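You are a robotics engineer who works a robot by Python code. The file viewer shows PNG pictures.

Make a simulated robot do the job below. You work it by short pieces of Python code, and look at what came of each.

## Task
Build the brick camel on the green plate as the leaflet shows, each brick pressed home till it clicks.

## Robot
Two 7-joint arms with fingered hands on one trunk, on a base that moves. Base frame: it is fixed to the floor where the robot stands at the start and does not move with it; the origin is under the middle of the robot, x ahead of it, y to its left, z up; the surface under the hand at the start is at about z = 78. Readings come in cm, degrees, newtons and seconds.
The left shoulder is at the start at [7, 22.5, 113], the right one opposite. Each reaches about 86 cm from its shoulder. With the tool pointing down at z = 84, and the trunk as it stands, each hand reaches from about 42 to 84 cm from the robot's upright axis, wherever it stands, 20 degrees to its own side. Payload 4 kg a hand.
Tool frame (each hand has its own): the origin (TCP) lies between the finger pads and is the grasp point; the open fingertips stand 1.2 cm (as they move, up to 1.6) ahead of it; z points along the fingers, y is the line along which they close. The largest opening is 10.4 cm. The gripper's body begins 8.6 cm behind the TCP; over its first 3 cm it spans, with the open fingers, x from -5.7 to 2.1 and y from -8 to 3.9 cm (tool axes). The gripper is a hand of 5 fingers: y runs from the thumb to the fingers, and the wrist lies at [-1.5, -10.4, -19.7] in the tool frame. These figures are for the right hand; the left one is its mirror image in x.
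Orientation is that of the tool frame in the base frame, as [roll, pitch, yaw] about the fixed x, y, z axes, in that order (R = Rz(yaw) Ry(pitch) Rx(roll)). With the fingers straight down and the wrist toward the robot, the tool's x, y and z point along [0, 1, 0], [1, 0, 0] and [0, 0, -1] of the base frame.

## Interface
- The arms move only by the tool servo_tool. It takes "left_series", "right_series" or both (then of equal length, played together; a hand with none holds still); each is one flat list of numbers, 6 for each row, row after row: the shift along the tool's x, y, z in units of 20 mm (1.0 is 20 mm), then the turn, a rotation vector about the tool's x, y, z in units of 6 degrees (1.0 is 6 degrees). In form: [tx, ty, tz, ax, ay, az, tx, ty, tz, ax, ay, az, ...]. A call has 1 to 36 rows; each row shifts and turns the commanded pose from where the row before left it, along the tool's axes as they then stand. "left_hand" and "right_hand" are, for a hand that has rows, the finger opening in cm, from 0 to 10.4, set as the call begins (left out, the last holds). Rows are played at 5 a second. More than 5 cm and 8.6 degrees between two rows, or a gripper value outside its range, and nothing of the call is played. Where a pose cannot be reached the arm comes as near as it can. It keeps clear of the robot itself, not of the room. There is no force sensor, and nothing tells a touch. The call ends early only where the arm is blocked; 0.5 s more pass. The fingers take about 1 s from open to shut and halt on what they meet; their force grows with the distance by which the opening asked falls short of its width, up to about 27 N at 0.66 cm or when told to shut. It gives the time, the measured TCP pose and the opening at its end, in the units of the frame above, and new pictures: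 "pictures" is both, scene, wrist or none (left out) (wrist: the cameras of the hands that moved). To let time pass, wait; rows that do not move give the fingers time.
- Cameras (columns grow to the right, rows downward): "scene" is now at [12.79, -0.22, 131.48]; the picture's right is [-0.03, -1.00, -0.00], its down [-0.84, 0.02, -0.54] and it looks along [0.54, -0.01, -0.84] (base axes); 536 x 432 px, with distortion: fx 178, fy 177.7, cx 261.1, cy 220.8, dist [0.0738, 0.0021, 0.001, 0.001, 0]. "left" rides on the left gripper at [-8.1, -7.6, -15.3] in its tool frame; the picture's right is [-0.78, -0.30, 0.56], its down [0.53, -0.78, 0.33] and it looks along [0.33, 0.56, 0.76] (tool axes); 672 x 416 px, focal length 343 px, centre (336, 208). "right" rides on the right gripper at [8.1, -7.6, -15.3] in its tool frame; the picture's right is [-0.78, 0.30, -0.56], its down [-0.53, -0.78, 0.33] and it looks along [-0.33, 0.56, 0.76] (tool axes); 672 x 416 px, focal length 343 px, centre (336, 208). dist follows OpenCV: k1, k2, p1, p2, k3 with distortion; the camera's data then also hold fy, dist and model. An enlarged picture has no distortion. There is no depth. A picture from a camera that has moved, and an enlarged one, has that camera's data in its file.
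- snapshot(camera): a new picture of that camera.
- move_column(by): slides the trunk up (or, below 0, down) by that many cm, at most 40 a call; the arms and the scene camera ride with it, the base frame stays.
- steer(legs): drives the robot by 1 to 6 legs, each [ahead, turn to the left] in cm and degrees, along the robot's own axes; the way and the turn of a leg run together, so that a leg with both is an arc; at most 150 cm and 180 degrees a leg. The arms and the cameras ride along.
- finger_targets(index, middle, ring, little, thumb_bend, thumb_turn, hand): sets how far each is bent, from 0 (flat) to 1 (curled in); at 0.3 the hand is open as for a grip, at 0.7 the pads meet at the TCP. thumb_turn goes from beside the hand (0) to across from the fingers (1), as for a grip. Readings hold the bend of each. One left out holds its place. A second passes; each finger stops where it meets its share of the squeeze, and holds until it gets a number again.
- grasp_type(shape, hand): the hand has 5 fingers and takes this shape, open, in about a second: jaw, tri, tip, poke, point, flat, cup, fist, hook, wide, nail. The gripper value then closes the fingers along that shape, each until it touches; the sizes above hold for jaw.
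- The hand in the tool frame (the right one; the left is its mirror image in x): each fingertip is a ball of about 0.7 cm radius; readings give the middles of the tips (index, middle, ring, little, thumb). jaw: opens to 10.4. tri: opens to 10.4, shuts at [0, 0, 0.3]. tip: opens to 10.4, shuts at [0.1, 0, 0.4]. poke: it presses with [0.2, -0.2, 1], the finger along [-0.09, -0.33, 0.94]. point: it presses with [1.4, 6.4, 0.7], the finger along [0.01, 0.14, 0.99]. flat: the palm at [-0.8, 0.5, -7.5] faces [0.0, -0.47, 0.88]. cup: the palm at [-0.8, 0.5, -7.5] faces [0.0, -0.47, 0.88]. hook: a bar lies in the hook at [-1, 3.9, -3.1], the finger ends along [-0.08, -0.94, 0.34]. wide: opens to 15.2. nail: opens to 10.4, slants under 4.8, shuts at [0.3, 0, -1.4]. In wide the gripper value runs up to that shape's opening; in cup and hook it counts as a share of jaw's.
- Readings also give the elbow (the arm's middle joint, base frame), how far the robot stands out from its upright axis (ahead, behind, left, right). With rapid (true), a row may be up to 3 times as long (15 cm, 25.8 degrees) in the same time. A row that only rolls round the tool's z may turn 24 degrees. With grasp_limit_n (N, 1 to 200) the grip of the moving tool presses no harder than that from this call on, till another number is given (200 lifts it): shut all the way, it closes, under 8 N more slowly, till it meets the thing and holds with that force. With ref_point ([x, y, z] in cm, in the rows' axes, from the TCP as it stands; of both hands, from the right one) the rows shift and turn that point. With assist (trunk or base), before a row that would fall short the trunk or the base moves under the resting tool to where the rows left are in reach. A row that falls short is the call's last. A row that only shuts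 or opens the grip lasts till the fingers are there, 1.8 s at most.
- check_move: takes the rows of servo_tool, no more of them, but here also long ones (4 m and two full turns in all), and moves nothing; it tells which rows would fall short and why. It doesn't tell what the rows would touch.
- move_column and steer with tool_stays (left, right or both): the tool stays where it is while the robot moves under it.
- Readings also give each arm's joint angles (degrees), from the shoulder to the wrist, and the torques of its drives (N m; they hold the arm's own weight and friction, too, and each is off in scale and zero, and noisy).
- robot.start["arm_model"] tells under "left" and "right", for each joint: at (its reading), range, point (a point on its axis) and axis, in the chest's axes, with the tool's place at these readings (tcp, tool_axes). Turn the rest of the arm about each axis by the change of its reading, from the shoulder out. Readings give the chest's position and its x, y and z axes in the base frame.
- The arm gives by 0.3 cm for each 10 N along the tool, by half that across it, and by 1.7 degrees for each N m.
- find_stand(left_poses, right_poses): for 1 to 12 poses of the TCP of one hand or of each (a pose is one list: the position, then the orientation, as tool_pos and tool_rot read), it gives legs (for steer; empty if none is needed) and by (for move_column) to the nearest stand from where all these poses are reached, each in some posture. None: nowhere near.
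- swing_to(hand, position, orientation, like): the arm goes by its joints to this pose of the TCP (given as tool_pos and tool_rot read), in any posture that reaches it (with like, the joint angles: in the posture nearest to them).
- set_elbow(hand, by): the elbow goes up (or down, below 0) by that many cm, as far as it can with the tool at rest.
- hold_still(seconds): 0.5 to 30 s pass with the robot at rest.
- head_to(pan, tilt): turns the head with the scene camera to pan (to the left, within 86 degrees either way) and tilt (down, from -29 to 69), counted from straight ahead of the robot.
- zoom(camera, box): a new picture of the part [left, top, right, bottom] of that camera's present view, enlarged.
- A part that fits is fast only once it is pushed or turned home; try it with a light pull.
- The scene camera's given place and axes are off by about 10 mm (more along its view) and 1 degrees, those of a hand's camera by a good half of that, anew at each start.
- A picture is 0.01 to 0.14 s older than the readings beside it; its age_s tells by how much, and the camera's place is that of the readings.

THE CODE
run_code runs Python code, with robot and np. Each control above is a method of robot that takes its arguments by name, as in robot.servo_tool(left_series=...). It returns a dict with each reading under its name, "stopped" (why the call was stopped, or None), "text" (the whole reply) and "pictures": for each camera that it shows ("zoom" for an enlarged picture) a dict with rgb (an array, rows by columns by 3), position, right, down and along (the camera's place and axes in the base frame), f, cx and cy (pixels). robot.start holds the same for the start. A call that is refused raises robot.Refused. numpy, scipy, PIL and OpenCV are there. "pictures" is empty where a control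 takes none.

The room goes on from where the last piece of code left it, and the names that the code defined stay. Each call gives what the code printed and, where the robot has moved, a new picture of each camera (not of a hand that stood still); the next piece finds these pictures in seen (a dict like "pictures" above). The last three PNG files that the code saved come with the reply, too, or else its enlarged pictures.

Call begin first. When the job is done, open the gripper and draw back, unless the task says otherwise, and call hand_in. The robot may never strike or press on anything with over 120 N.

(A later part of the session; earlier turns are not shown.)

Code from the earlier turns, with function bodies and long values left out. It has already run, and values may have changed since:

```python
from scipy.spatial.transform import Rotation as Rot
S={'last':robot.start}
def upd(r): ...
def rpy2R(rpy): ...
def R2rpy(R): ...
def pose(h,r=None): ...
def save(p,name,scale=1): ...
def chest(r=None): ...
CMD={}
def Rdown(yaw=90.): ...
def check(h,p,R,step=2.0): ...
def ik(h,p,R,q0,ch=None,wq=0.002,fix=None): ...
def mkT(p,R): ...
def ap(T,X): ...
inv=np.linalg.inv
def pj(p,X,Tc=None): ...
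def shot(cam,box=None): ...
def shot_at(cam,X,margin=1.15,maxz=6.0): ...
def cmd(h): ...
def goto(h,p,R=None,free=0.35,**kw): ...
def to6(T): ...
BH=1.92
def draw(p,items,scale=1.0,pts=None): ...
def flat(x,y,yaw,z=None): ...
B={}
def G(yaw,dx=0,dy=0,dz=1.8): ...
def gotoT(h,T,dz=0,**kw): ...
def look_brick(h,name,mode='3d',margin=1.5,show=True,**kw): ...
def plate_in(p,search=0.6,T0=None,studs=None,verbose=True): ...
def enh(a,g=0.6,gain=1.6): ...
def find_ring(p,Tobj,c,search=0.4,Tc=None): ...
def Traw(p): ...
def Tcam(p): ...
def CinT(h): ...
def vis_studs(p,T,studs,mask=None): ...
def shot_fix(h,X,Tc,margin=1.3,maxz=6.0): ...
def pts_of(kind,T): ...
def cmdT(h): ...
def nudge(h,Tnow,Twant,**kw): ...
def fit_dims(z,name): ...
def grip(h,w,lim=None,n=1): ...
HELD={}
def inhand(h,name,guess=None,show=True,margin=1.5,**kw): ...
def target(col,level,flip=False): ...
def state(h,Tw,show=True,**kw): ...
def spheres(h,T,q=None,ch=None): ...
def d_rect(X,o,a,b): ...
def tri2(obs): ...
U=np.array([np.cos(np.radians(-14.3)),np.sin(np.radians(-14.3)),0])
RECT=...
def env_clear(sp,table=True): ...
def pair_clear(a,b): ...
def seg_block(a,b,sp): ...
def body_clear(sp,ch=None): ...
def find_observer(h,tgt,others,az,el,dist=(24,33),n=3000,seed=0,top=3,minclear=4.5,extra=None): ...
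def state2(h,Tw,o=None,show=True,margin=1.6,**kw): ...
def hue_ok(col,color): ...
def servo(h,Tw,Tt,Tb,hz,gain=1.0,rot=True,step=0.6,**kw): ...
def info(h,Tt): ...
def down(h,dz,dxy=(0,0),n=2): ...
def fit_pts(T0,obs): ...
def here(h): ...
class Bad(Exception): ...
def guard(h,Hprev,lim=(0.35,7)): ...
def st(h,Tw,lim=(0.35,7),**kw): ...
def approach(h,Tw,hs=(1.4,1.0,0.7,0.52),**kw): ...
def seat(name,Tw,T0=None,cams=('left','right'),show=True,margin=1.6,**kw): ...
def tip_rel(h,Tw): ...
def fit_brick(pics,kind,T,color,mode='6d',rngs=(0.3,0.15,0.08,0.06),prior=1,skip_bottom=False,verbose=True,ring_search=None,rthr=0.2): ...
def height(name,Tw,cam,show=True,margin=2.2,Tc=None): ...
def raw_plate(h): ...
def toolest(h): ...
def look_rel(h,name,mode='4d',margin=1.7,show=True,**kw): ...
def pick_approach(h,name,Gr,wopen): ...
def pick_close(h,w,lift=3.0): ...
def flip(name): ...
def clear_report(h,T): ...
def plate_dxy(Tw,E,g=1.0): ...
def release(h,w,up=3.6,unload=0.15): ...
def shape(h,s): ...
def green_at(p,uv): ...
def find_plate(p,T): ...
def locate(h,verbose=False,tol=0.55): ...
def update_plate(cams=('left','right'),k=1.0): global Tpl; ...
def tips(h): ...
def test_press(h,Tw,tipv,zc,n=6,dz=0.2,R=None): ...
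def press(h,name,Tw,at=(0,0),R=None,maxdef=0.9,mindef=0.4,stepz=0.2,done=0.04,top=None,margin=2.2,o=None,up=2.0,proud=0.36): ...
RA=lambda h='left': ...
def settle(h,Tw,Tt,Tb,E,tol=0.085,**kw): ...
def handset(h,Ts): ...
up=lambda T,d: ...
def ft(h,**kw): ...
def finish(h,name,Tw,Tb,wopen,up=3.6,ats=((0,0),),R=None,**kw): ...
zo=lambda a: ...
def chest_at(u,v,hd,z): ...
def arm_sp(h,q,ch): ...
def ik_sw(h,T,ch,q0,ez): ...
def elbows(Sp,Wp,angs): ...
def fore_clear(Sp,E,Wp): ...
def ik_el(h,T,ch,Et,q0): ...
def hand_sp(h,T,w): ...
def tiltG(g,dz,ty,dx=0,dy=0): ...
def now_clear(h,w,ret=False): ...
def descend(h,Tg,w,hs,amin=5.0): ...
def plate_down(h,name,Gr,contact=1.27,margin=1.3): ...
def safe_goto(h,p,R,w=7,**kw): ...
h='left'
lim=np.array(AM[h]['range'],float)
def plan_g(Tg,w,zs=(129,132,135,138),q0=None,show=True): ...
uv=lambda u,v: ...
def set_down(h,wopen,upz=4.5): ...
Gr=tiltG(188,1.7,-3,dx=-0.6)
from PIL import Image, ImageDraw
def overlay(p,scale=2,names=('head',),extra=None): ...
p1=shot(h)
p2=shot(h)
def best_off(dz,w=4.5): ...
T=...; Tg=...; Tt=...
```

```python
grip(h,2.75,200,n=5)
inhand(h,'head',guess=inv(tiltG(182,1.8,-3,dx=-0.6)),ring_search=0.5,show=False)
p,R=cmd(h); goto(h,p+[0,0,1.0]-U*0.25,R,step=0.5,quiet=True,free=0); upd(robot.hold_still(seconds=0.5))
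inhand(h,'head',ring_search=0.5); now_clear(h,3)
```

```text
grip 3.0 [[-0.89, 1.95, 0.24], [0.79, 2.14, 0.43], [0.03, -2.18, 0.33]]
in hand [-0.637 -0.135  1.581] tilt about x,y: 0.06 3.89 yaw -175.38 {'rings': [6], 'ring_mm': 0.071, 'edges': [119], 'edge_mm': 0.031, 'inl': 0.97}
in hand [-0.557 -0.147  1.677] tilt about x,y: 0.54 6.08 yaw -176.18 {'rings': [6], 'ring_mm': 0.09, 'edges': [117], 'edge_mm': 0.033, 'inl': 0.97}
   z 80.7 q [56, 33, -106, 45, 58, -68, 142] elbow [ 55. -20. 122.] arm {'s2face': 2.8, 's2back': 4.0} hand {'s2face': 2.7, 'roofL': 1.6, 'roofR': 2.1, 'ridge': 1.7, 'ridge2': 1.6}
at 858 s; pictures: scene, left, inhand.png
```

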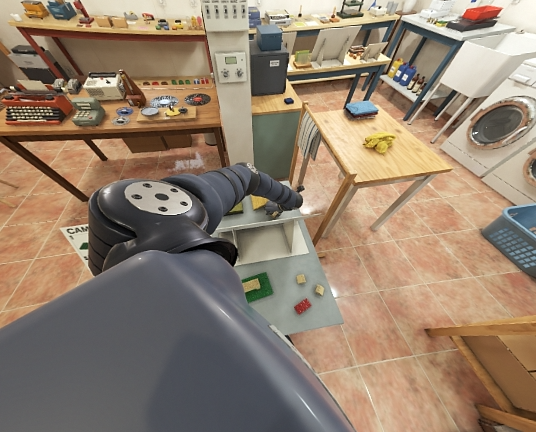

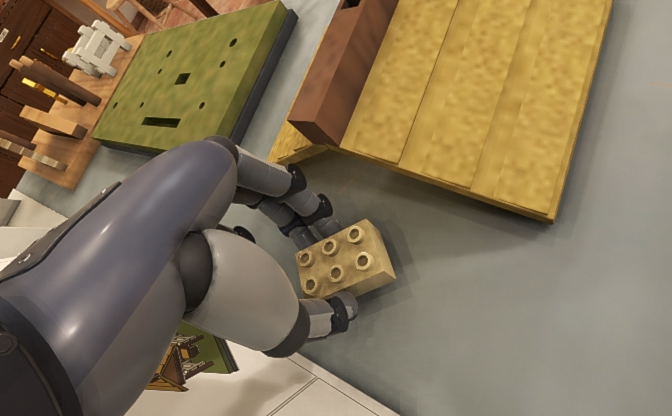

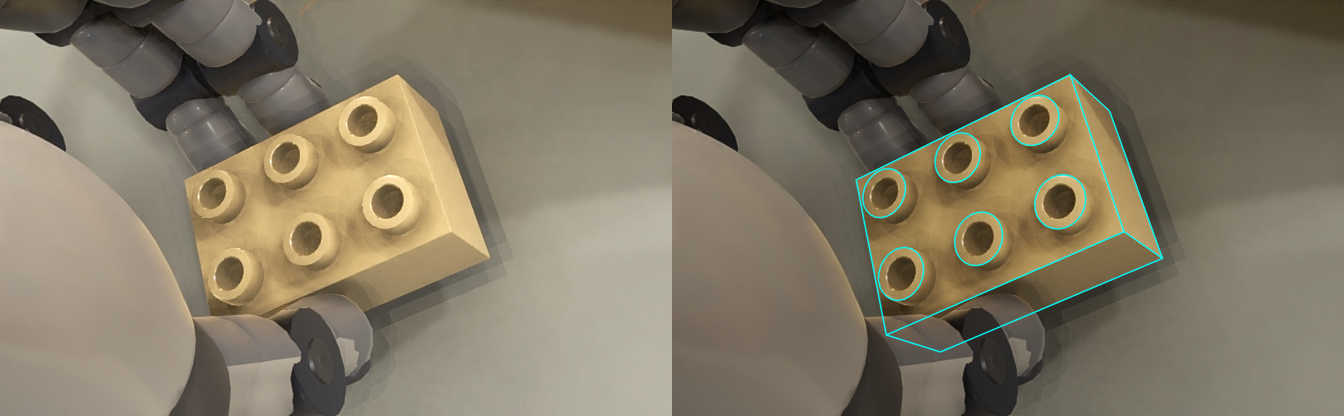

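```python
p,R=cmd(h)
for dz,du in ((1.5,-0.5),(3.2,-0.9),(6,-1.4),(11,-1.8),(17,-1.8)):
    safe_goto(h,p+[0,0,dz]+U*du,R,w=3,step=1.5)
    if dz in(3.2,17): inhand(h,'head',show=False)
safe_goto(h,p+[0,0,24]+U*-1.8,Rdown(85),w=3,step=2)
r=upd(robot.move_column(by=3)); CMD.clear()
p,R=cmd(h); safe_goto(h,[p[0]-1,p[1],112],Rdown(50),w=3,step=2.5)
inhand(h,'head')
```

```text
z 82.1 q [58, 35, -106, 51, 57, -71, 144] elbow [ 56. -19. 123.] arm {'s2face': 3.1, 's2back': 4.4} hand {'s2face': 3.0, 's2back': 5.6, 'roofL': 2.1, 'roofR': 2.3, 'ridge': 1.8, 'ridge2': 1.9}
   z 83.8 q [59, 38, -106, 56, 56, -74, 146] elbow [ 57. -19. 124.] arm {'s2face': 3.6, 's2back': 4.7} hand {'s2face': 3.5, 's2back': 5.0, 'roofL': 3.1, 'roofR': 3.1, 'ridge': 2.5, 'ridge2': 2.4}
in hand [-0.584 -0.166  1.693] tilt about x,y: 0.63 6.55 yaw -177.23 {'rings': [6], 'ring_mm': 0.058, 'edges': [117], 'edge_mm': 0.034, 'inl': 0.92}
   z 86.4 q [62, 42, -106, 64, 55, -78, 147] elbow [ 59. -18. 126.] arm {'s2face': 4.5, 's2back': 4.9} hand {'s2face': 4.3, 's2back': 4.7, 'roofL': 4.6, 'roofR': 4.6, 'ridge': 3.4, 'ridge2': 3.4}
   z 91.7 q [68, 47, -106, 75, 56, -84, 148] elbow [ 61. -17. 129.] arm {'s2face': 7.2, 's2back': 7.2} hand {}
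   z 97.7 q [75, 52, -105, 84, 58, -91, 148] elbow [ 63. -15. 132.] arm {'s2face': 11.6, 's2back': 11.6} hand {}
in hand [-0.583 -0.145  1.68 ] tilt about x,y: 1.44 5.85 yaw -178.76 {'rings': [6], 'ring_mm': 0.069, 'edges': [116], 'edge_mm': 0.024, 'inl': 0.91}
   z 104.4 q [82, 64, -107, 102, 47, -84, 119] elbow [ 65.  -9. 136.] arm {} hand {}
   z 112.1 q [89, 77, -107, 113, 44, -66, 86] elbow [ 66.  -2. 141.] arm {} hand {}
in hand [-0.613 -0.122  1.789] tilt about x,y: 0.24 6.01 yaw -179.66 {'rings': [6], 'ring_mm': 0.018, 'edges': [116], 'edge_mm': 0.058, 'inl': 0.91}
at 869 s; pictures: scene, right, left, inhand.png
```

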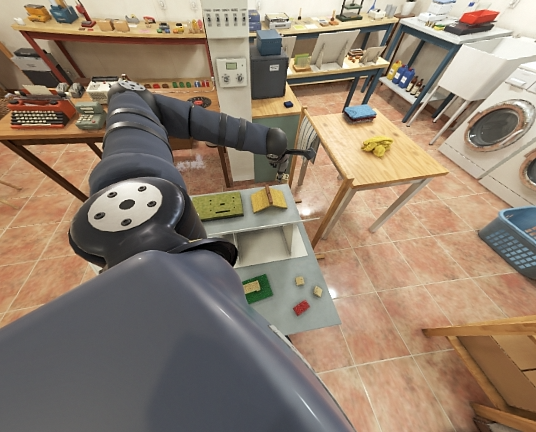

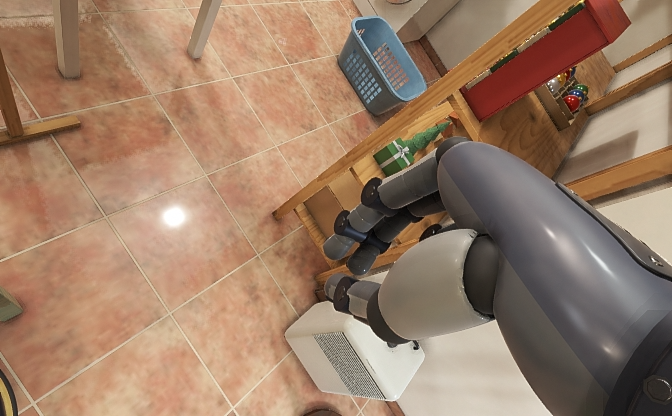

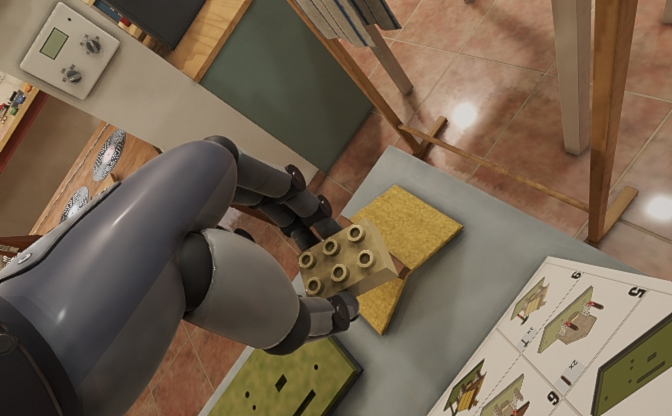

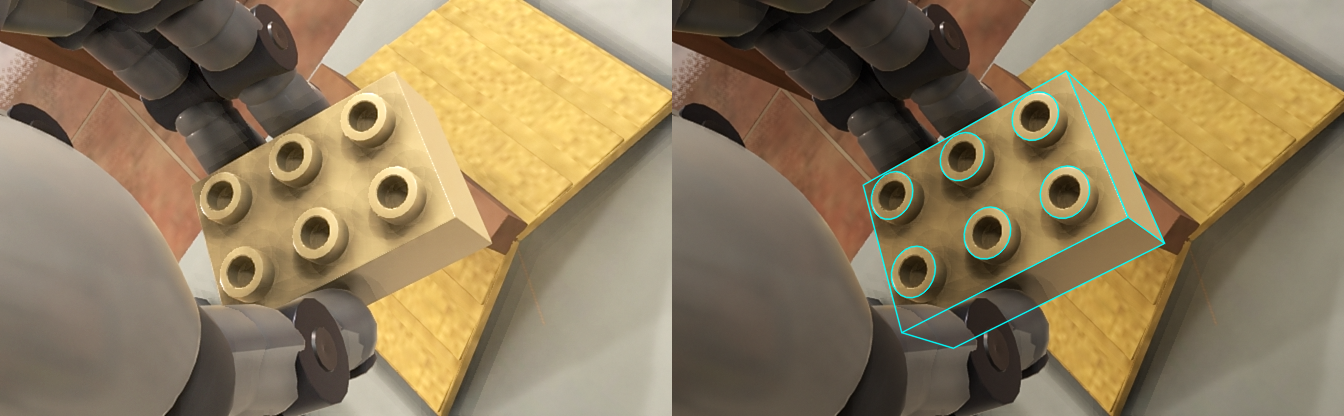

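```python
x,y=uv(25.0,-30.8); Tdrop=flat(x,y,42-180); Tg=Tdrop@inv(HELD[h][1]); print(Tg[:3,3],R2rpy(Tg[:3,:3]))
safe_goto(h,[45,-41,112],Rdown(20),w=3,step=3)
safe_goto(h,[28,-38,109],Rdown(15),w=3,step=3)
safe_goto(h,[Tg[0,3]+1,Tg[1,3],98],Rdown(20),w=3,step=3)
inhand(h,'head',show=False)
Tg=Tdrop@inv(HELD[h][1])
print(check(h,Tg[:3,3]+[0,0,1],Tg[:3,:3]))
for dz in (9,4,2):
    a,b=safe_goto(h,Tg[:3,3]+[0,0,dz],Tg[:3,:3],w=3,step=2.0)
upd(robot.hold_still(seconds=0.5))
inhand(h,'head',show=False); Tt=toolest(h); Tb=Tt@HELD[h][1]; print(Tb[:3,3],R2rpy(Tb[:3,:3]))
p=shot(h); save(draw(p,[('2x3',Tdrop),('slope',B['slpC'][2]),('p2x4',B['red'][2])],scale=2),'a.png')
```

```text
[ 17.284 -35.569  79.676] [179.756   6.012  42.311]
   z 112.0 q [89, 62, -109, 127, 39, -66, 85] elbow [ 65. -10. 141.] arm {} hand {}
   z 109.2 q [80, 34, -109, 132, 31, -87, 107] elbow [ 57. -24. 136.] arm {} hand {}
   z 98.0 q [63, 13, -114, 115, 20, -95, 120] elbow [ 46. -27. 126.] arm {} hand {}
in hand [-0.553 -0.15   1.724] tilt about x,y: 1.58 7.76 yaw 179.70 {'rings': [6], 'ring_mm': 0.015, 'edges': [116], 'edge_mm': 0.031, 'inl': 0.95}
every row is in reach
left fingertips at the last pose, as now bent (base frame): [[17.9, -37.8, 80.5], [19.3, -36.6, 80.2], [19.2, -32.8, 86.2], [20.0, -32.0, 86.6], [15.7, -34.0, 80.3]]
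   z 88.7 q [48, 8, -114, 96, 10, -95, 139] elbow [ 42. -23. 119.] arm {'s2face': 10.9, 's2back': 10.9} hand {}
   z 83.7 q [42, 6, -114, 85, 6, -88, 138] elbow [ 40. -21. 117.] arm {'s2face': 10.2, 's2back': 10.2} hand {}
   z 81.6 q [40, 6, -114, 81, 4, -85, 139] elbow [ 40. -21. 116.] arm {'s2face': 10.2, 's2back': 10.2} hand {}
in hand [-0.602 -0.136  1.775] tilt about x,y: 0.76 6.89 yaw 179.39 {'rings': [6], 'ring_mm': 0.052, 'edges': [117], 'edge_mm': 0.031, 'inl': 0.92}
[ 16.497 -36.066  79.954] [   0.859   -0.721 -137.728]
at 881 s; pictures: scene, left, a.png
```

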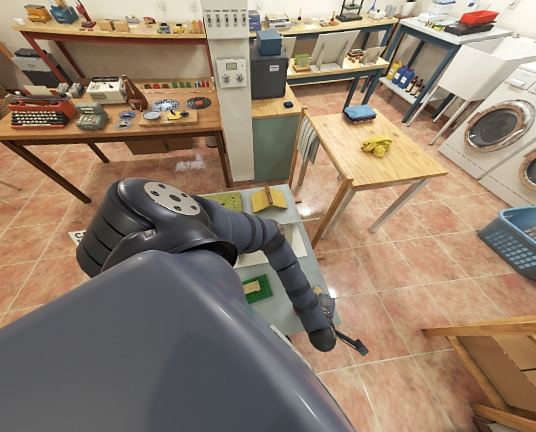

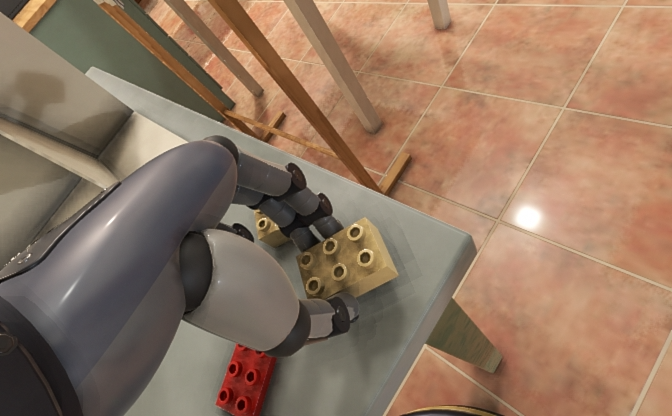

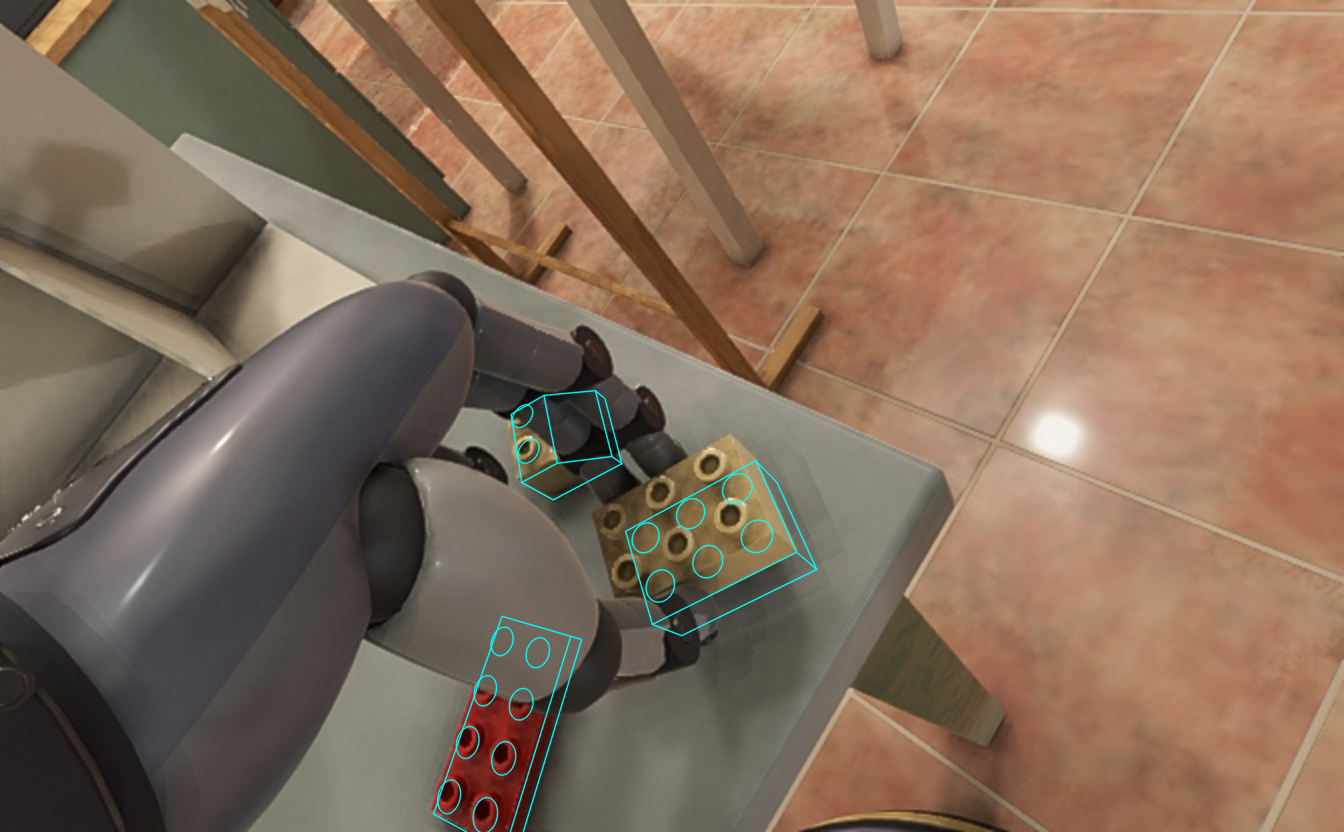

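```python
set_down(h,4.2)
p,R=cmd(h)
safe_goto(h,[p[0]+2,p[1],98],Rdown(20),w=4.2,step=3)
upd(robot.hold_still(seconds=0.5))
p=shot(h); save(draw(p,[(B[n][0],B[n][2]) for n in ('head','slpC','red','slpB')],scale=2),'a.png')
```

```text
in hand [-0.602 -0.136  1.773] tilt about x,y: 0.75 6.93 yaw 179.41 {'rings': [6], 'ring_mm': 0.052, 'edges': [116], 'edge_mm': 0.034, 'inl': 0.94}
in hand [-0.598 -0.134  1.78 ] tilt about x,y: 0.73 6.96 yaw 179.43 {'rings': [6], 'ring_mm': 0.057, 'edges': [117], 'edge_mm': 0.036, 'inl': 0.96}
in hand [-0.613 -0.135  1.672] tilt about x,y: 1.34 7.80 yaw 179.27 {'rings': [6], 'ring_mm': 0.048, 'edges': [119], 'edge_mm': 0.052, 'inl': 0.95}
[ 16.599 -36.098  78.027] [   0.269    0.174 -137.598]
grip 4.28 [[-0.86, 2.8, 0.35], [0.8, 2.87, 0.46], [-0.08, -2.89, 0.3]]
head [ 16.607 -36.07   78.106] -137.5 {'rings': [6], 'ring_mm': 0.057, 'edges': [116], 'edge_mm': 0.067, 'inl': 0.91}
   z 97.8 q [60, 16, -112, 116, 17, -95, 117] elbow [ 47. -26. 125.] arm {} hand {}
at 891 s; pictures: scene, left, look.png, a.png
```

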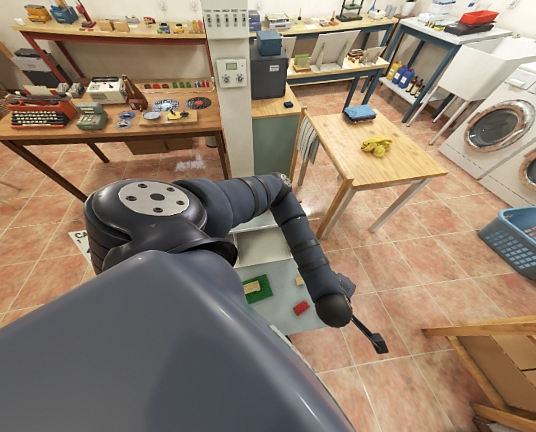

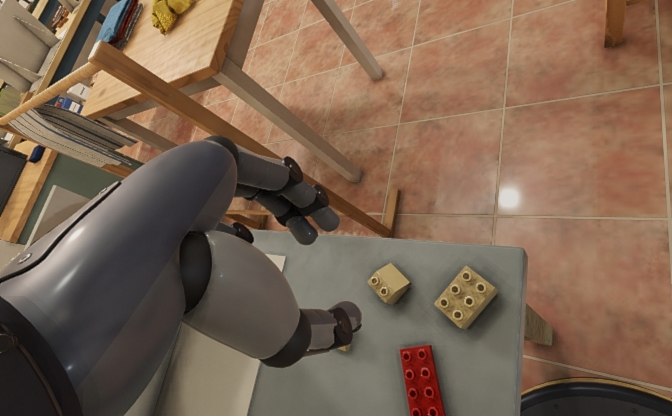

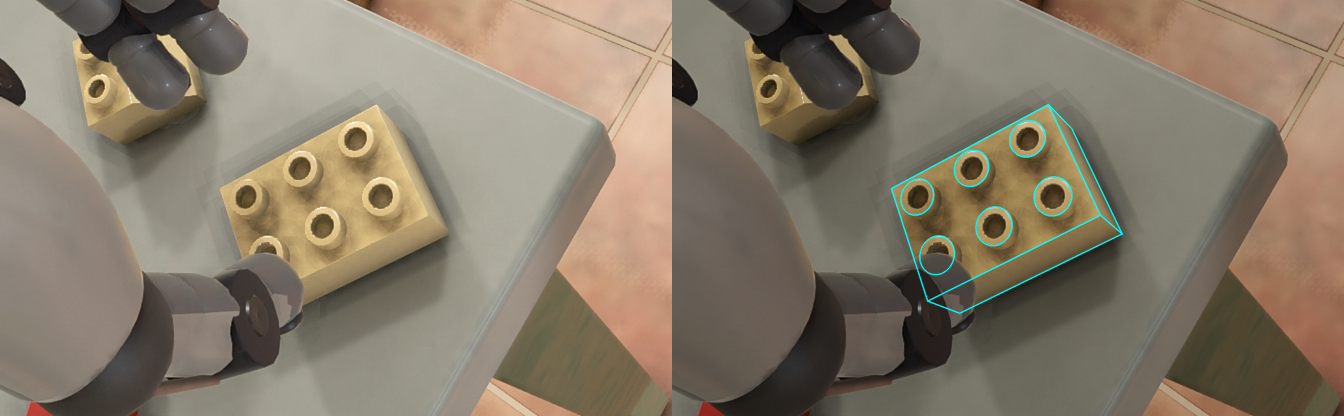

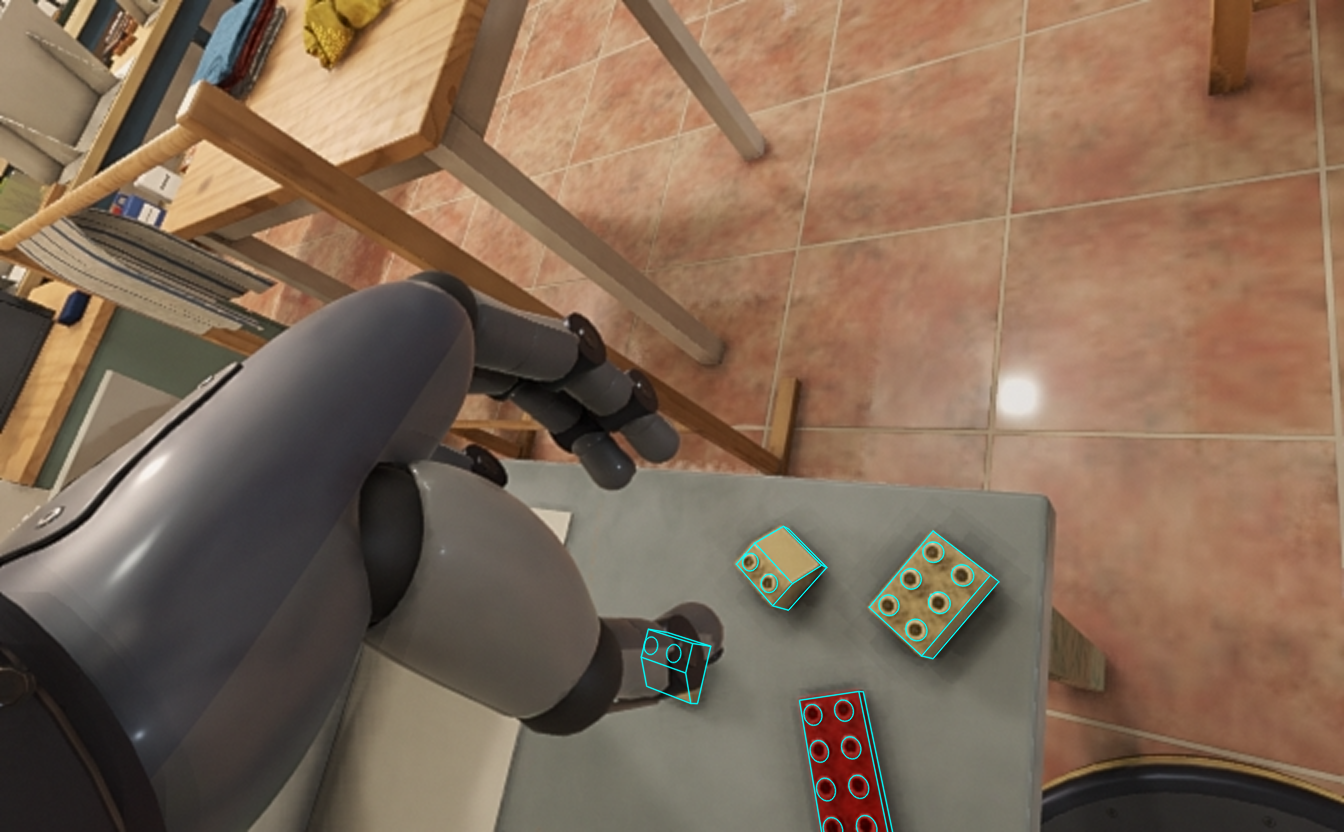

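```python
safe_goto(h,[28,-38,113],Rdown(10),w=4.2,step=3)
print({k:v for k,v in S['last'].items() if 'base' in k or 'stand' in k})
goals={'red':B['red'][2]@G(180,dz=-0.6),'slpB':B['slpB'][2]@G(180,dz=1.5),'slpC':B['slpC'][2]@G(0,dz=1.5),'head':B['head'][2]@G(180,dz=1.6),
 'slpA':B['slpA'][2]@G(180,dz=1.5),'tanB':B['tanB'][2]@G(-90,dz=1.6),'blue':B['blue'][2]@G(180,dz=1.6),
 'pl83':target(2.5,3*BH)@G(180,dz=0),'pl83h':target(7,5*BH)@G(180,dz=5),'pl-6':target(2,3*BH)@G(90,dz=1.5),'pl-6h':target(6,5*BH)@G(90,dz=6)}
def reach(bx,by,hd,z,goals=goals,h='left'):
    ch=(np.array([bx,by,z]),rpy2R([0,0,hd])); out={}
    for k,T in goals.items():
        best=None
        for q0 in ([60,30,-80,110,30,-80,60],[62,5,-80,65,88,-55,-45],[50,10,-90,70,40,-70,60]):
            q,e=ik(h,T[:3,3],T[:3,:3],q0,ch=ch); mg=np.minimum(q-lim[:,0],lim[:,1]-q).min()
            sp,el=arm_sp(h,q,ch); bc=body_clear(np.vstack([sp[:13],hand_sp(h,T,4)]),ch); ec=min(env_clear(sp,False).values())
            c=(round(e,2),int(mg),round(bc),round(ec))
            if best is None or (c[0]<0.1,min(c[1],20)+min(c[2],8))>(best[0]<0.1,min(best[1],20)+min(best[2],8)): best=c
        out[k]=best
    return out
for b in ((-13.6,0,0,123),(-13.6,0,-20,123),(-15,-10,-10,123),(-16,-15,0,123),(-16,-15,-10,123)):
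    print(b,reach(*b))
```

```text
z 113.0 q [81, 38, -102, 135, 36, -87, 98] elbow [ 58. -22. 137.] arm {} hand {}
{'stands out': [47.8, 27.0, 48.1, 59.0]}
(-13.6, 0, 0, 123) {'red': (np.float64(3.98), 0, 0, 32), 'slpB': (np.float64(5.27), 0, 6, 23), 'slpC': (np.float64(5.42), 0, 4, 25), 'head': (np.float64(3.32), 0, 0, 32), 'slpA': (np.float64(0.0), 38, 19, 34), 'tanB': (np.float64(0.0), 49, 20, 29), 'blue': (np.float64(0.0), 29, 14, 34), 'pl83': (np.float64(0.0), 27, 12, 22), 'pl83h': (np.float64(0.0), 16, 13, 23), 'pl-6': (np.float64(0.0), 31, 13, 12), 'pl-6h': (np.float64(0.0), 22, 14, 14)}
(-13.6, 0, -20, 123) {'red': (np.float64(0.0), 9, 6, 30), 'slpB': (np.float64(0.0), 11, 10, 21), 'slpC': (np.float64(0.0), 9, 9, 23), 'head': (np.float64(0.0), 10, 8, 28), 'slpA': (np.float64(0.0), 29, 19, 34), 'tanB': (np.float64(0.0), 37, 20, 29), 'blue': (np.float64(0.0), 17, 12, 34), 'pl83': (np.float64(0.0), 25, 13, 22), 'pl83h': (np.float64(0.0), 14, 15, 23), 'pl-6': (np.float64(0.0), 49, 17, 12), 'pl-6h': (np.float64(0.0), 47, 17, 14)}
(-15, -10, -10, 123) {'red': (np.float64(0.0), 14, 6, 30), 'slpB': (np.float64(0.0), 18, 9, 21), 'slpC': (np.float64(0.0), 17, 9, 23), 'head': (np.float64(0.0), 19, 6, 30), 'slpA': (np.float64(0.0), 45, 21, 34), 'tanB': (np.float64(0.01), 54, 21, 29), 'blue': (np.float64(0.0), 28, 17, 34), 'pl83': (np.float64(0.0), 34, 14, 22), 'pl83h': (np.float64(0.0), 20, 15, 23), 'pl-6': (np.float64(0.0), 47, 16, 12), 'pl-6h': (np.float64(0.0), 41, 17, 14)}
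(-16, -15, 0, 123) {'red': (np.float64(0.0), 18, 5, 30), 'slpB': (np.float64(0.0), 15, 9, 21), 'slpC': (np.float64(0.0), 15, 9, 23), 'head': (np.float64(0.0), 19, 5, 32), 'slpA': (np.float64(0.0), 58, 21, 34), 'tanB': (np.float64(0.0), 69, 18, 29), 'blue': (np.float64(0.0), 38, 20, 34), 'pl83': (np.float64(0.0), 40, 15, 22), 'pl83h': (np.float64(0.0), 26, 15, 23), 'pl-6': (np.float64(0.0), 40, 15, 12), 'pl-6h': (np.float64(0.0), 35, 16, 14)}
(-16, -15, -10, 123) {'red': (np.float64(0.0), 14, 6, 30), 'slpB': (np.float64(0.0), 27, 10, 21), 'slpC': (np.float64(0.0), 26, 10, 23), 'head': (np.float64(0.0), 28, 6, 30), 'slpA': (np.float64(0.01), 54, 21, 34), 'tanB': (np.float64(0.01), 62, 20, 29), 'blue': (np.float64(0.0), 33, 19, 34), 'pl83': (np.float64(0.0), 32, 15, 22), 'pl83h': (np.float64(0.0), 23, 15, 23), 'pl-6': (np.float64(0.0), 45, 16, 12), 'pl-6h': (np.float64(0.0), 39, 17, 14)}
at 894 s; pictures: scene, left
```

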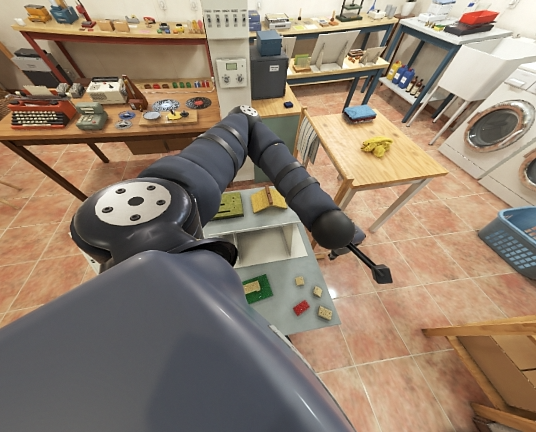

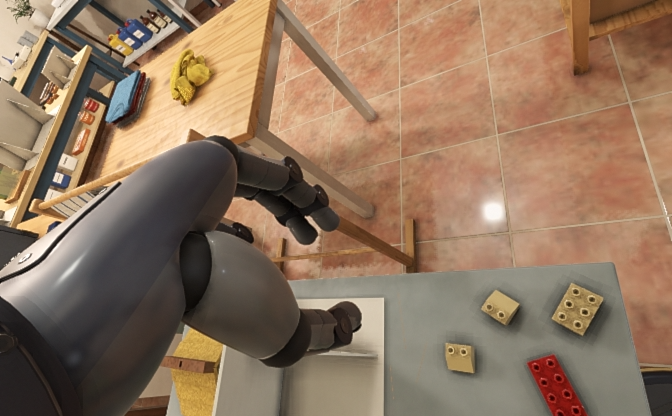

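```python
r=upd(robot.head_to(pan=-70,tilt=60))
p=shot('scene'); im=Image.fromarray(p['rgb']).resize((1072,864)); d=ImageDraw.Draw(im)
a=np.linspace(0,2*np.pi,80)
for rr,col in ((27,(0,255,0)),(45,(0,255,255))):
    X=np.c_[-16+rr*np.cos(a),-15+rr*np.sin(a),0*a]; d.line([tuple(x) for x in pj(p,X)*2],fill=col,width=2)
save(np.array(im),'a.png')
```

```text
at 896 s; pictures: scene, a.png
```

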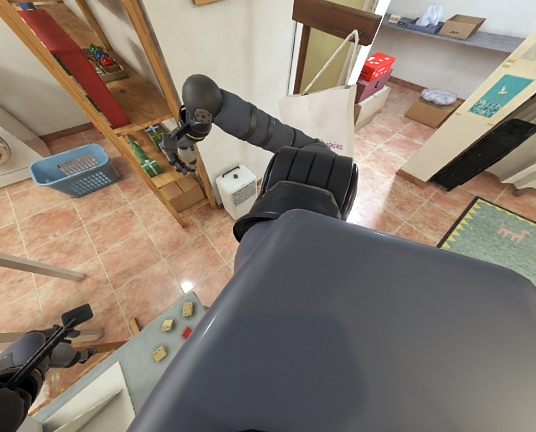

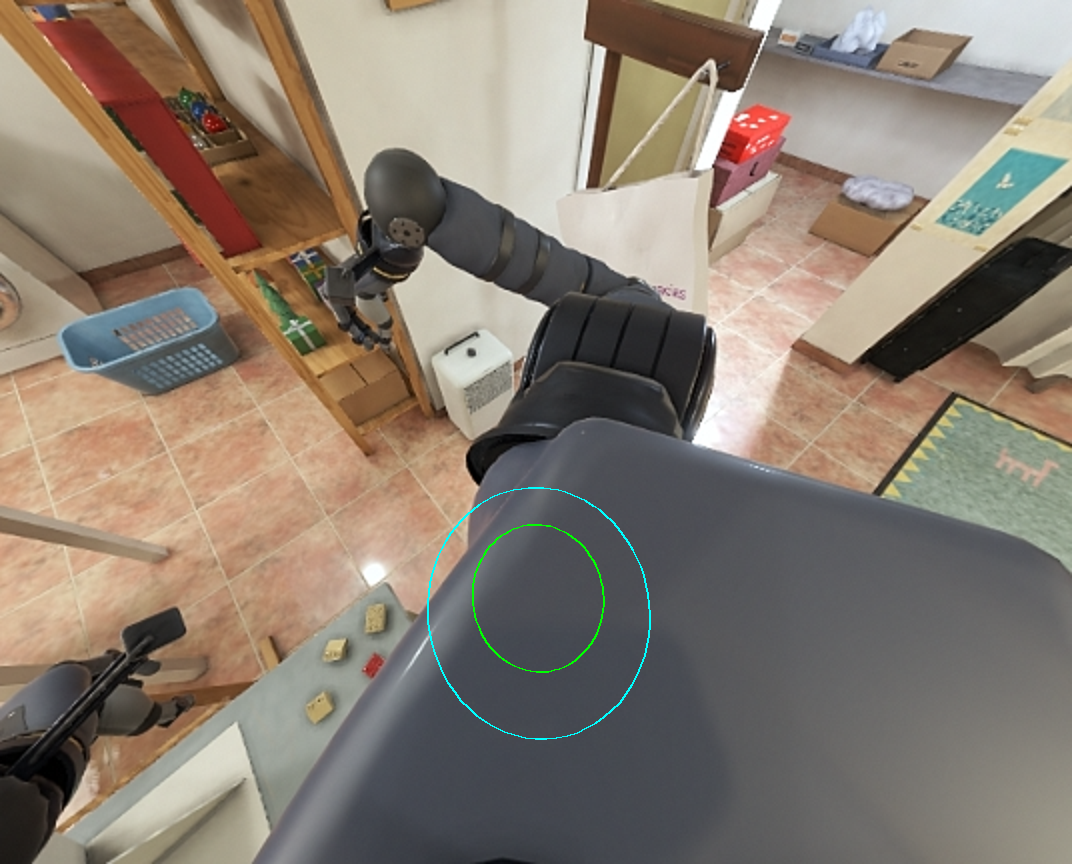

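```python
Tt_=mkT([22.05,-28.85,81.5],rpy2R([-179.65,13.8,-84.2])); Tc_=Tt_@CinT('left')
def up0(uv,Tc,z=0):
    d=Tc[:3,:3]@np.array([(uv[0]-336)/343.4,(uv[1]-208)/343.4,1]); return Tc[:3,3]+d*(z-Tc[2,3])/d[2]
for q in ((285,98),(250,110),(320,85),(290,128),(230,140)): print(q,up0(q,Tc_).round(0))
print(pose('right')[0],R2rpy(pose('right')[1]),S['last']['right_elbow'] if 'right_elbow' in S['last'] else [k for k in S['last']])
p,R=pose('right')
Rn=rpy2R([0,0,-75])@R
print(check('right',p,Rn))
```

```text
(285, 98) [-99. -57.   0.]
(250, 110) [-102.  -75.    0.]
(320, 85) [-97. -40.   0.]
(290, 128) [-80. -58.  -0.]
(230, 140) [-89. -87.   0.]
[-14.91 -48.31 121.98] [-179.9   -0.1   14.6] [-37.2, -20.4, 124.98]
every row is in reach
right fingertips at the last pose, as now bent (base frame): [[-15.3, -49.7, 121.6], [-16.1, -48.0, 121.6], [-15.5, -45.8, 127.6], [-16.0, -44.8, 128.2], [-13.9, -47.8, 121.8]]
at 896 s; pictures: scene
```

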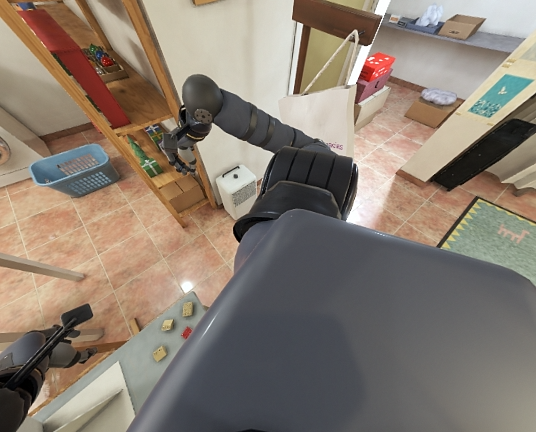

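```python
upd(robot.head_to(pan=0,tilt=55))
def hd(): c,R=chest(); return c.round(1),round(np.degrees(np.arctan2(R[1,0],R[0,0])),1)
print(hd())
r=upd(robot.steer(legs=[[0,75]])); print(r['stopped'],hd())
r=upd(robot.steer(legs=[[-6,0]])); print(r['stopped'],hd())
CMD.clear()
```

```text
(array([  9.8,   0.1, 141.7]), np.float64(-75.5))
None (array([  9.8,   0. , 141.7]), np.float64(-1.8))
None (array([  3.7,   0.2, 141.7]), np.float64(-1.8))
at 903 s; pictures: scene, right, left
```

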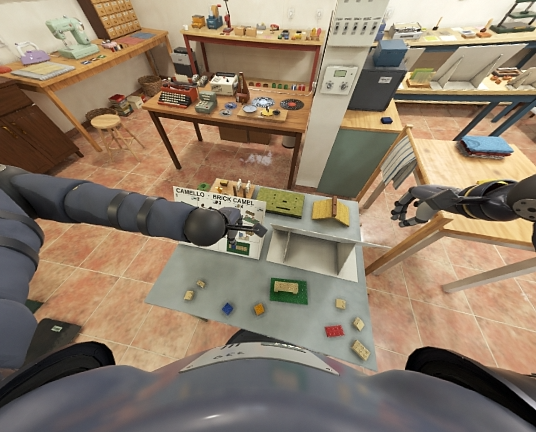

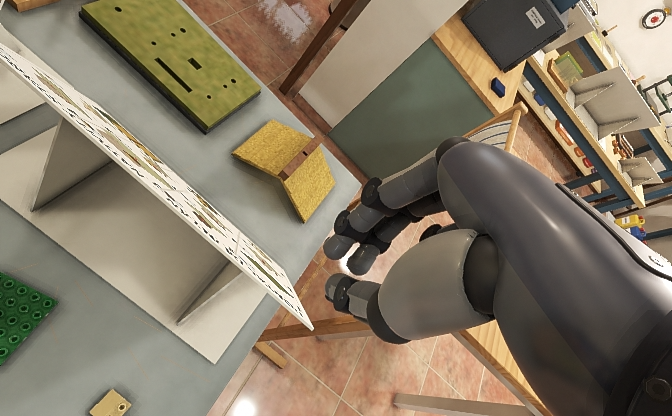

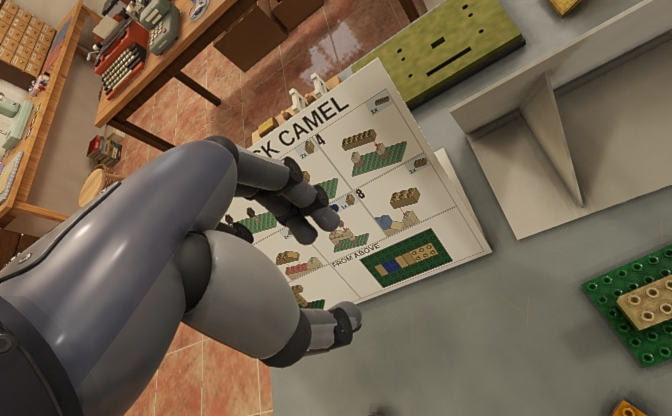

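```python
r=upd(robot.steer(legs=[[0,39.5],[-24.9,0],[0,-47.7]])); print(r['stopped'],hd())
CMD.clear()
for hh in ('left','right'): print(hh,pose(hh)[0],R2rpy(pose(hh)[1]),S['last'][hh+'_elbow'])
```

```text
None (array([-15.9, -14.7, 141.6]), np.float64(-11.0))
left [ 26.03 -14.51 112.91] [-180.     0.3   74.5] [24.94, 19.48, 137.11]
right [ 17.32 -57.72 122.15] [179.9  -0.1  79. ] [-17.89, -66.32, 124.71]
at 909 s; pictures: scene, right, left
```

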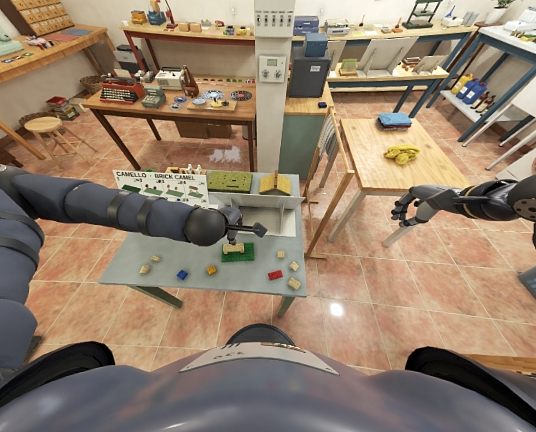

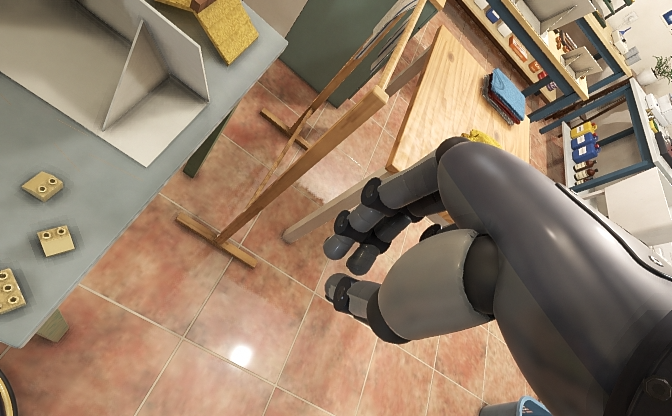

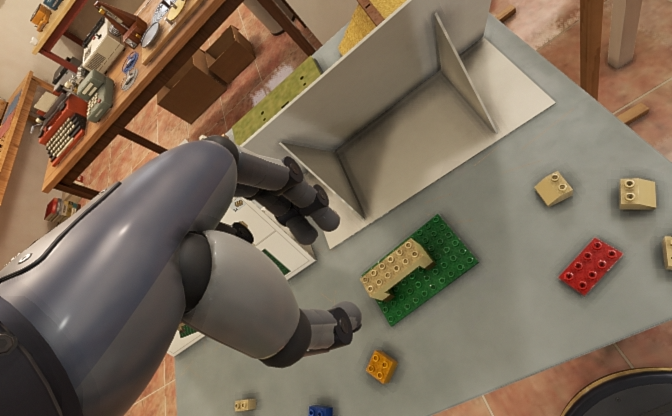

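```python
r=upd(robot.move_column(by=-18)); CMD.clear(); print(r['stopped'],hd())
safe_goto(h,[36,14,101],Rdown(110)@Rot.from_euler('x',0,degrees=True).as_matrix(),w=4.2,step=3)
upd(robot.hold_still(seconds=0.5))
o,a,b=RECT['s1face']
P=np.array([o,o+a,o+a+b,o+b]); print(pj(shot(h),P).round(0))
```

```text
None (array([-16. , -14.7, 124. ]), np.float64(-10.9))
   z 101.0 q [85, 82, -92, 128, 48, -79, 83] elbow [  8.  37. 124.] arm {} hand {}
[[ 547. -300.]
 [ 163.  -16.]
 [ 274.  172.]
 [ 566.  148.]]
at 916 s; pictures: scene, right, left
```

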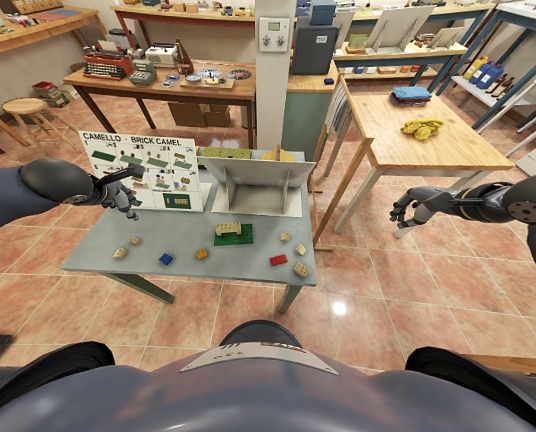

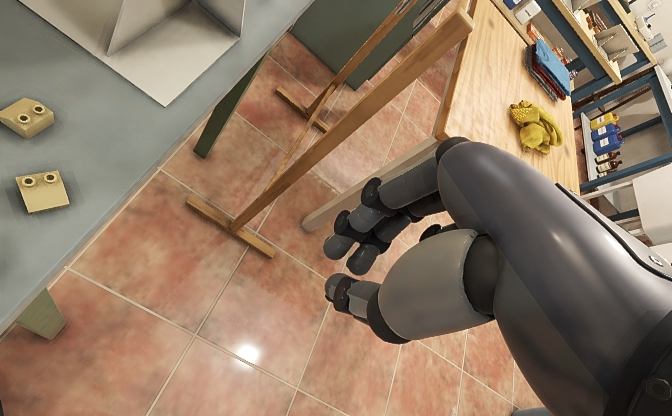

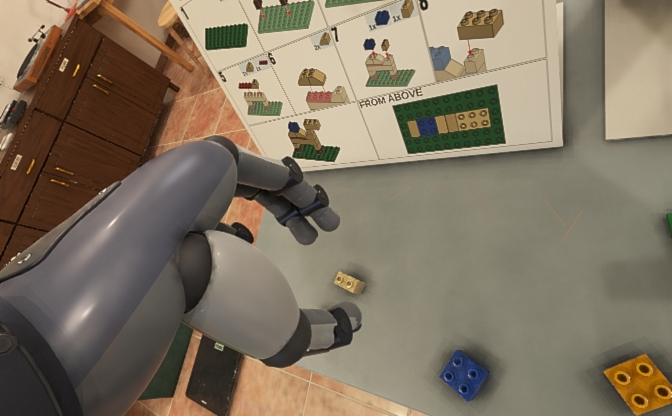

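```python
z1=shot(h,[215,35,360,125]); z2=shot(h,[335,0,525,110]); z3=shot(h,[265,80,515,175])
save(z1,'a.png',2); save(z2,'b.png',2); save(z3,'c.png',2)
```

```text
at 916 s; pictures: a.png, b.png, c.png
```

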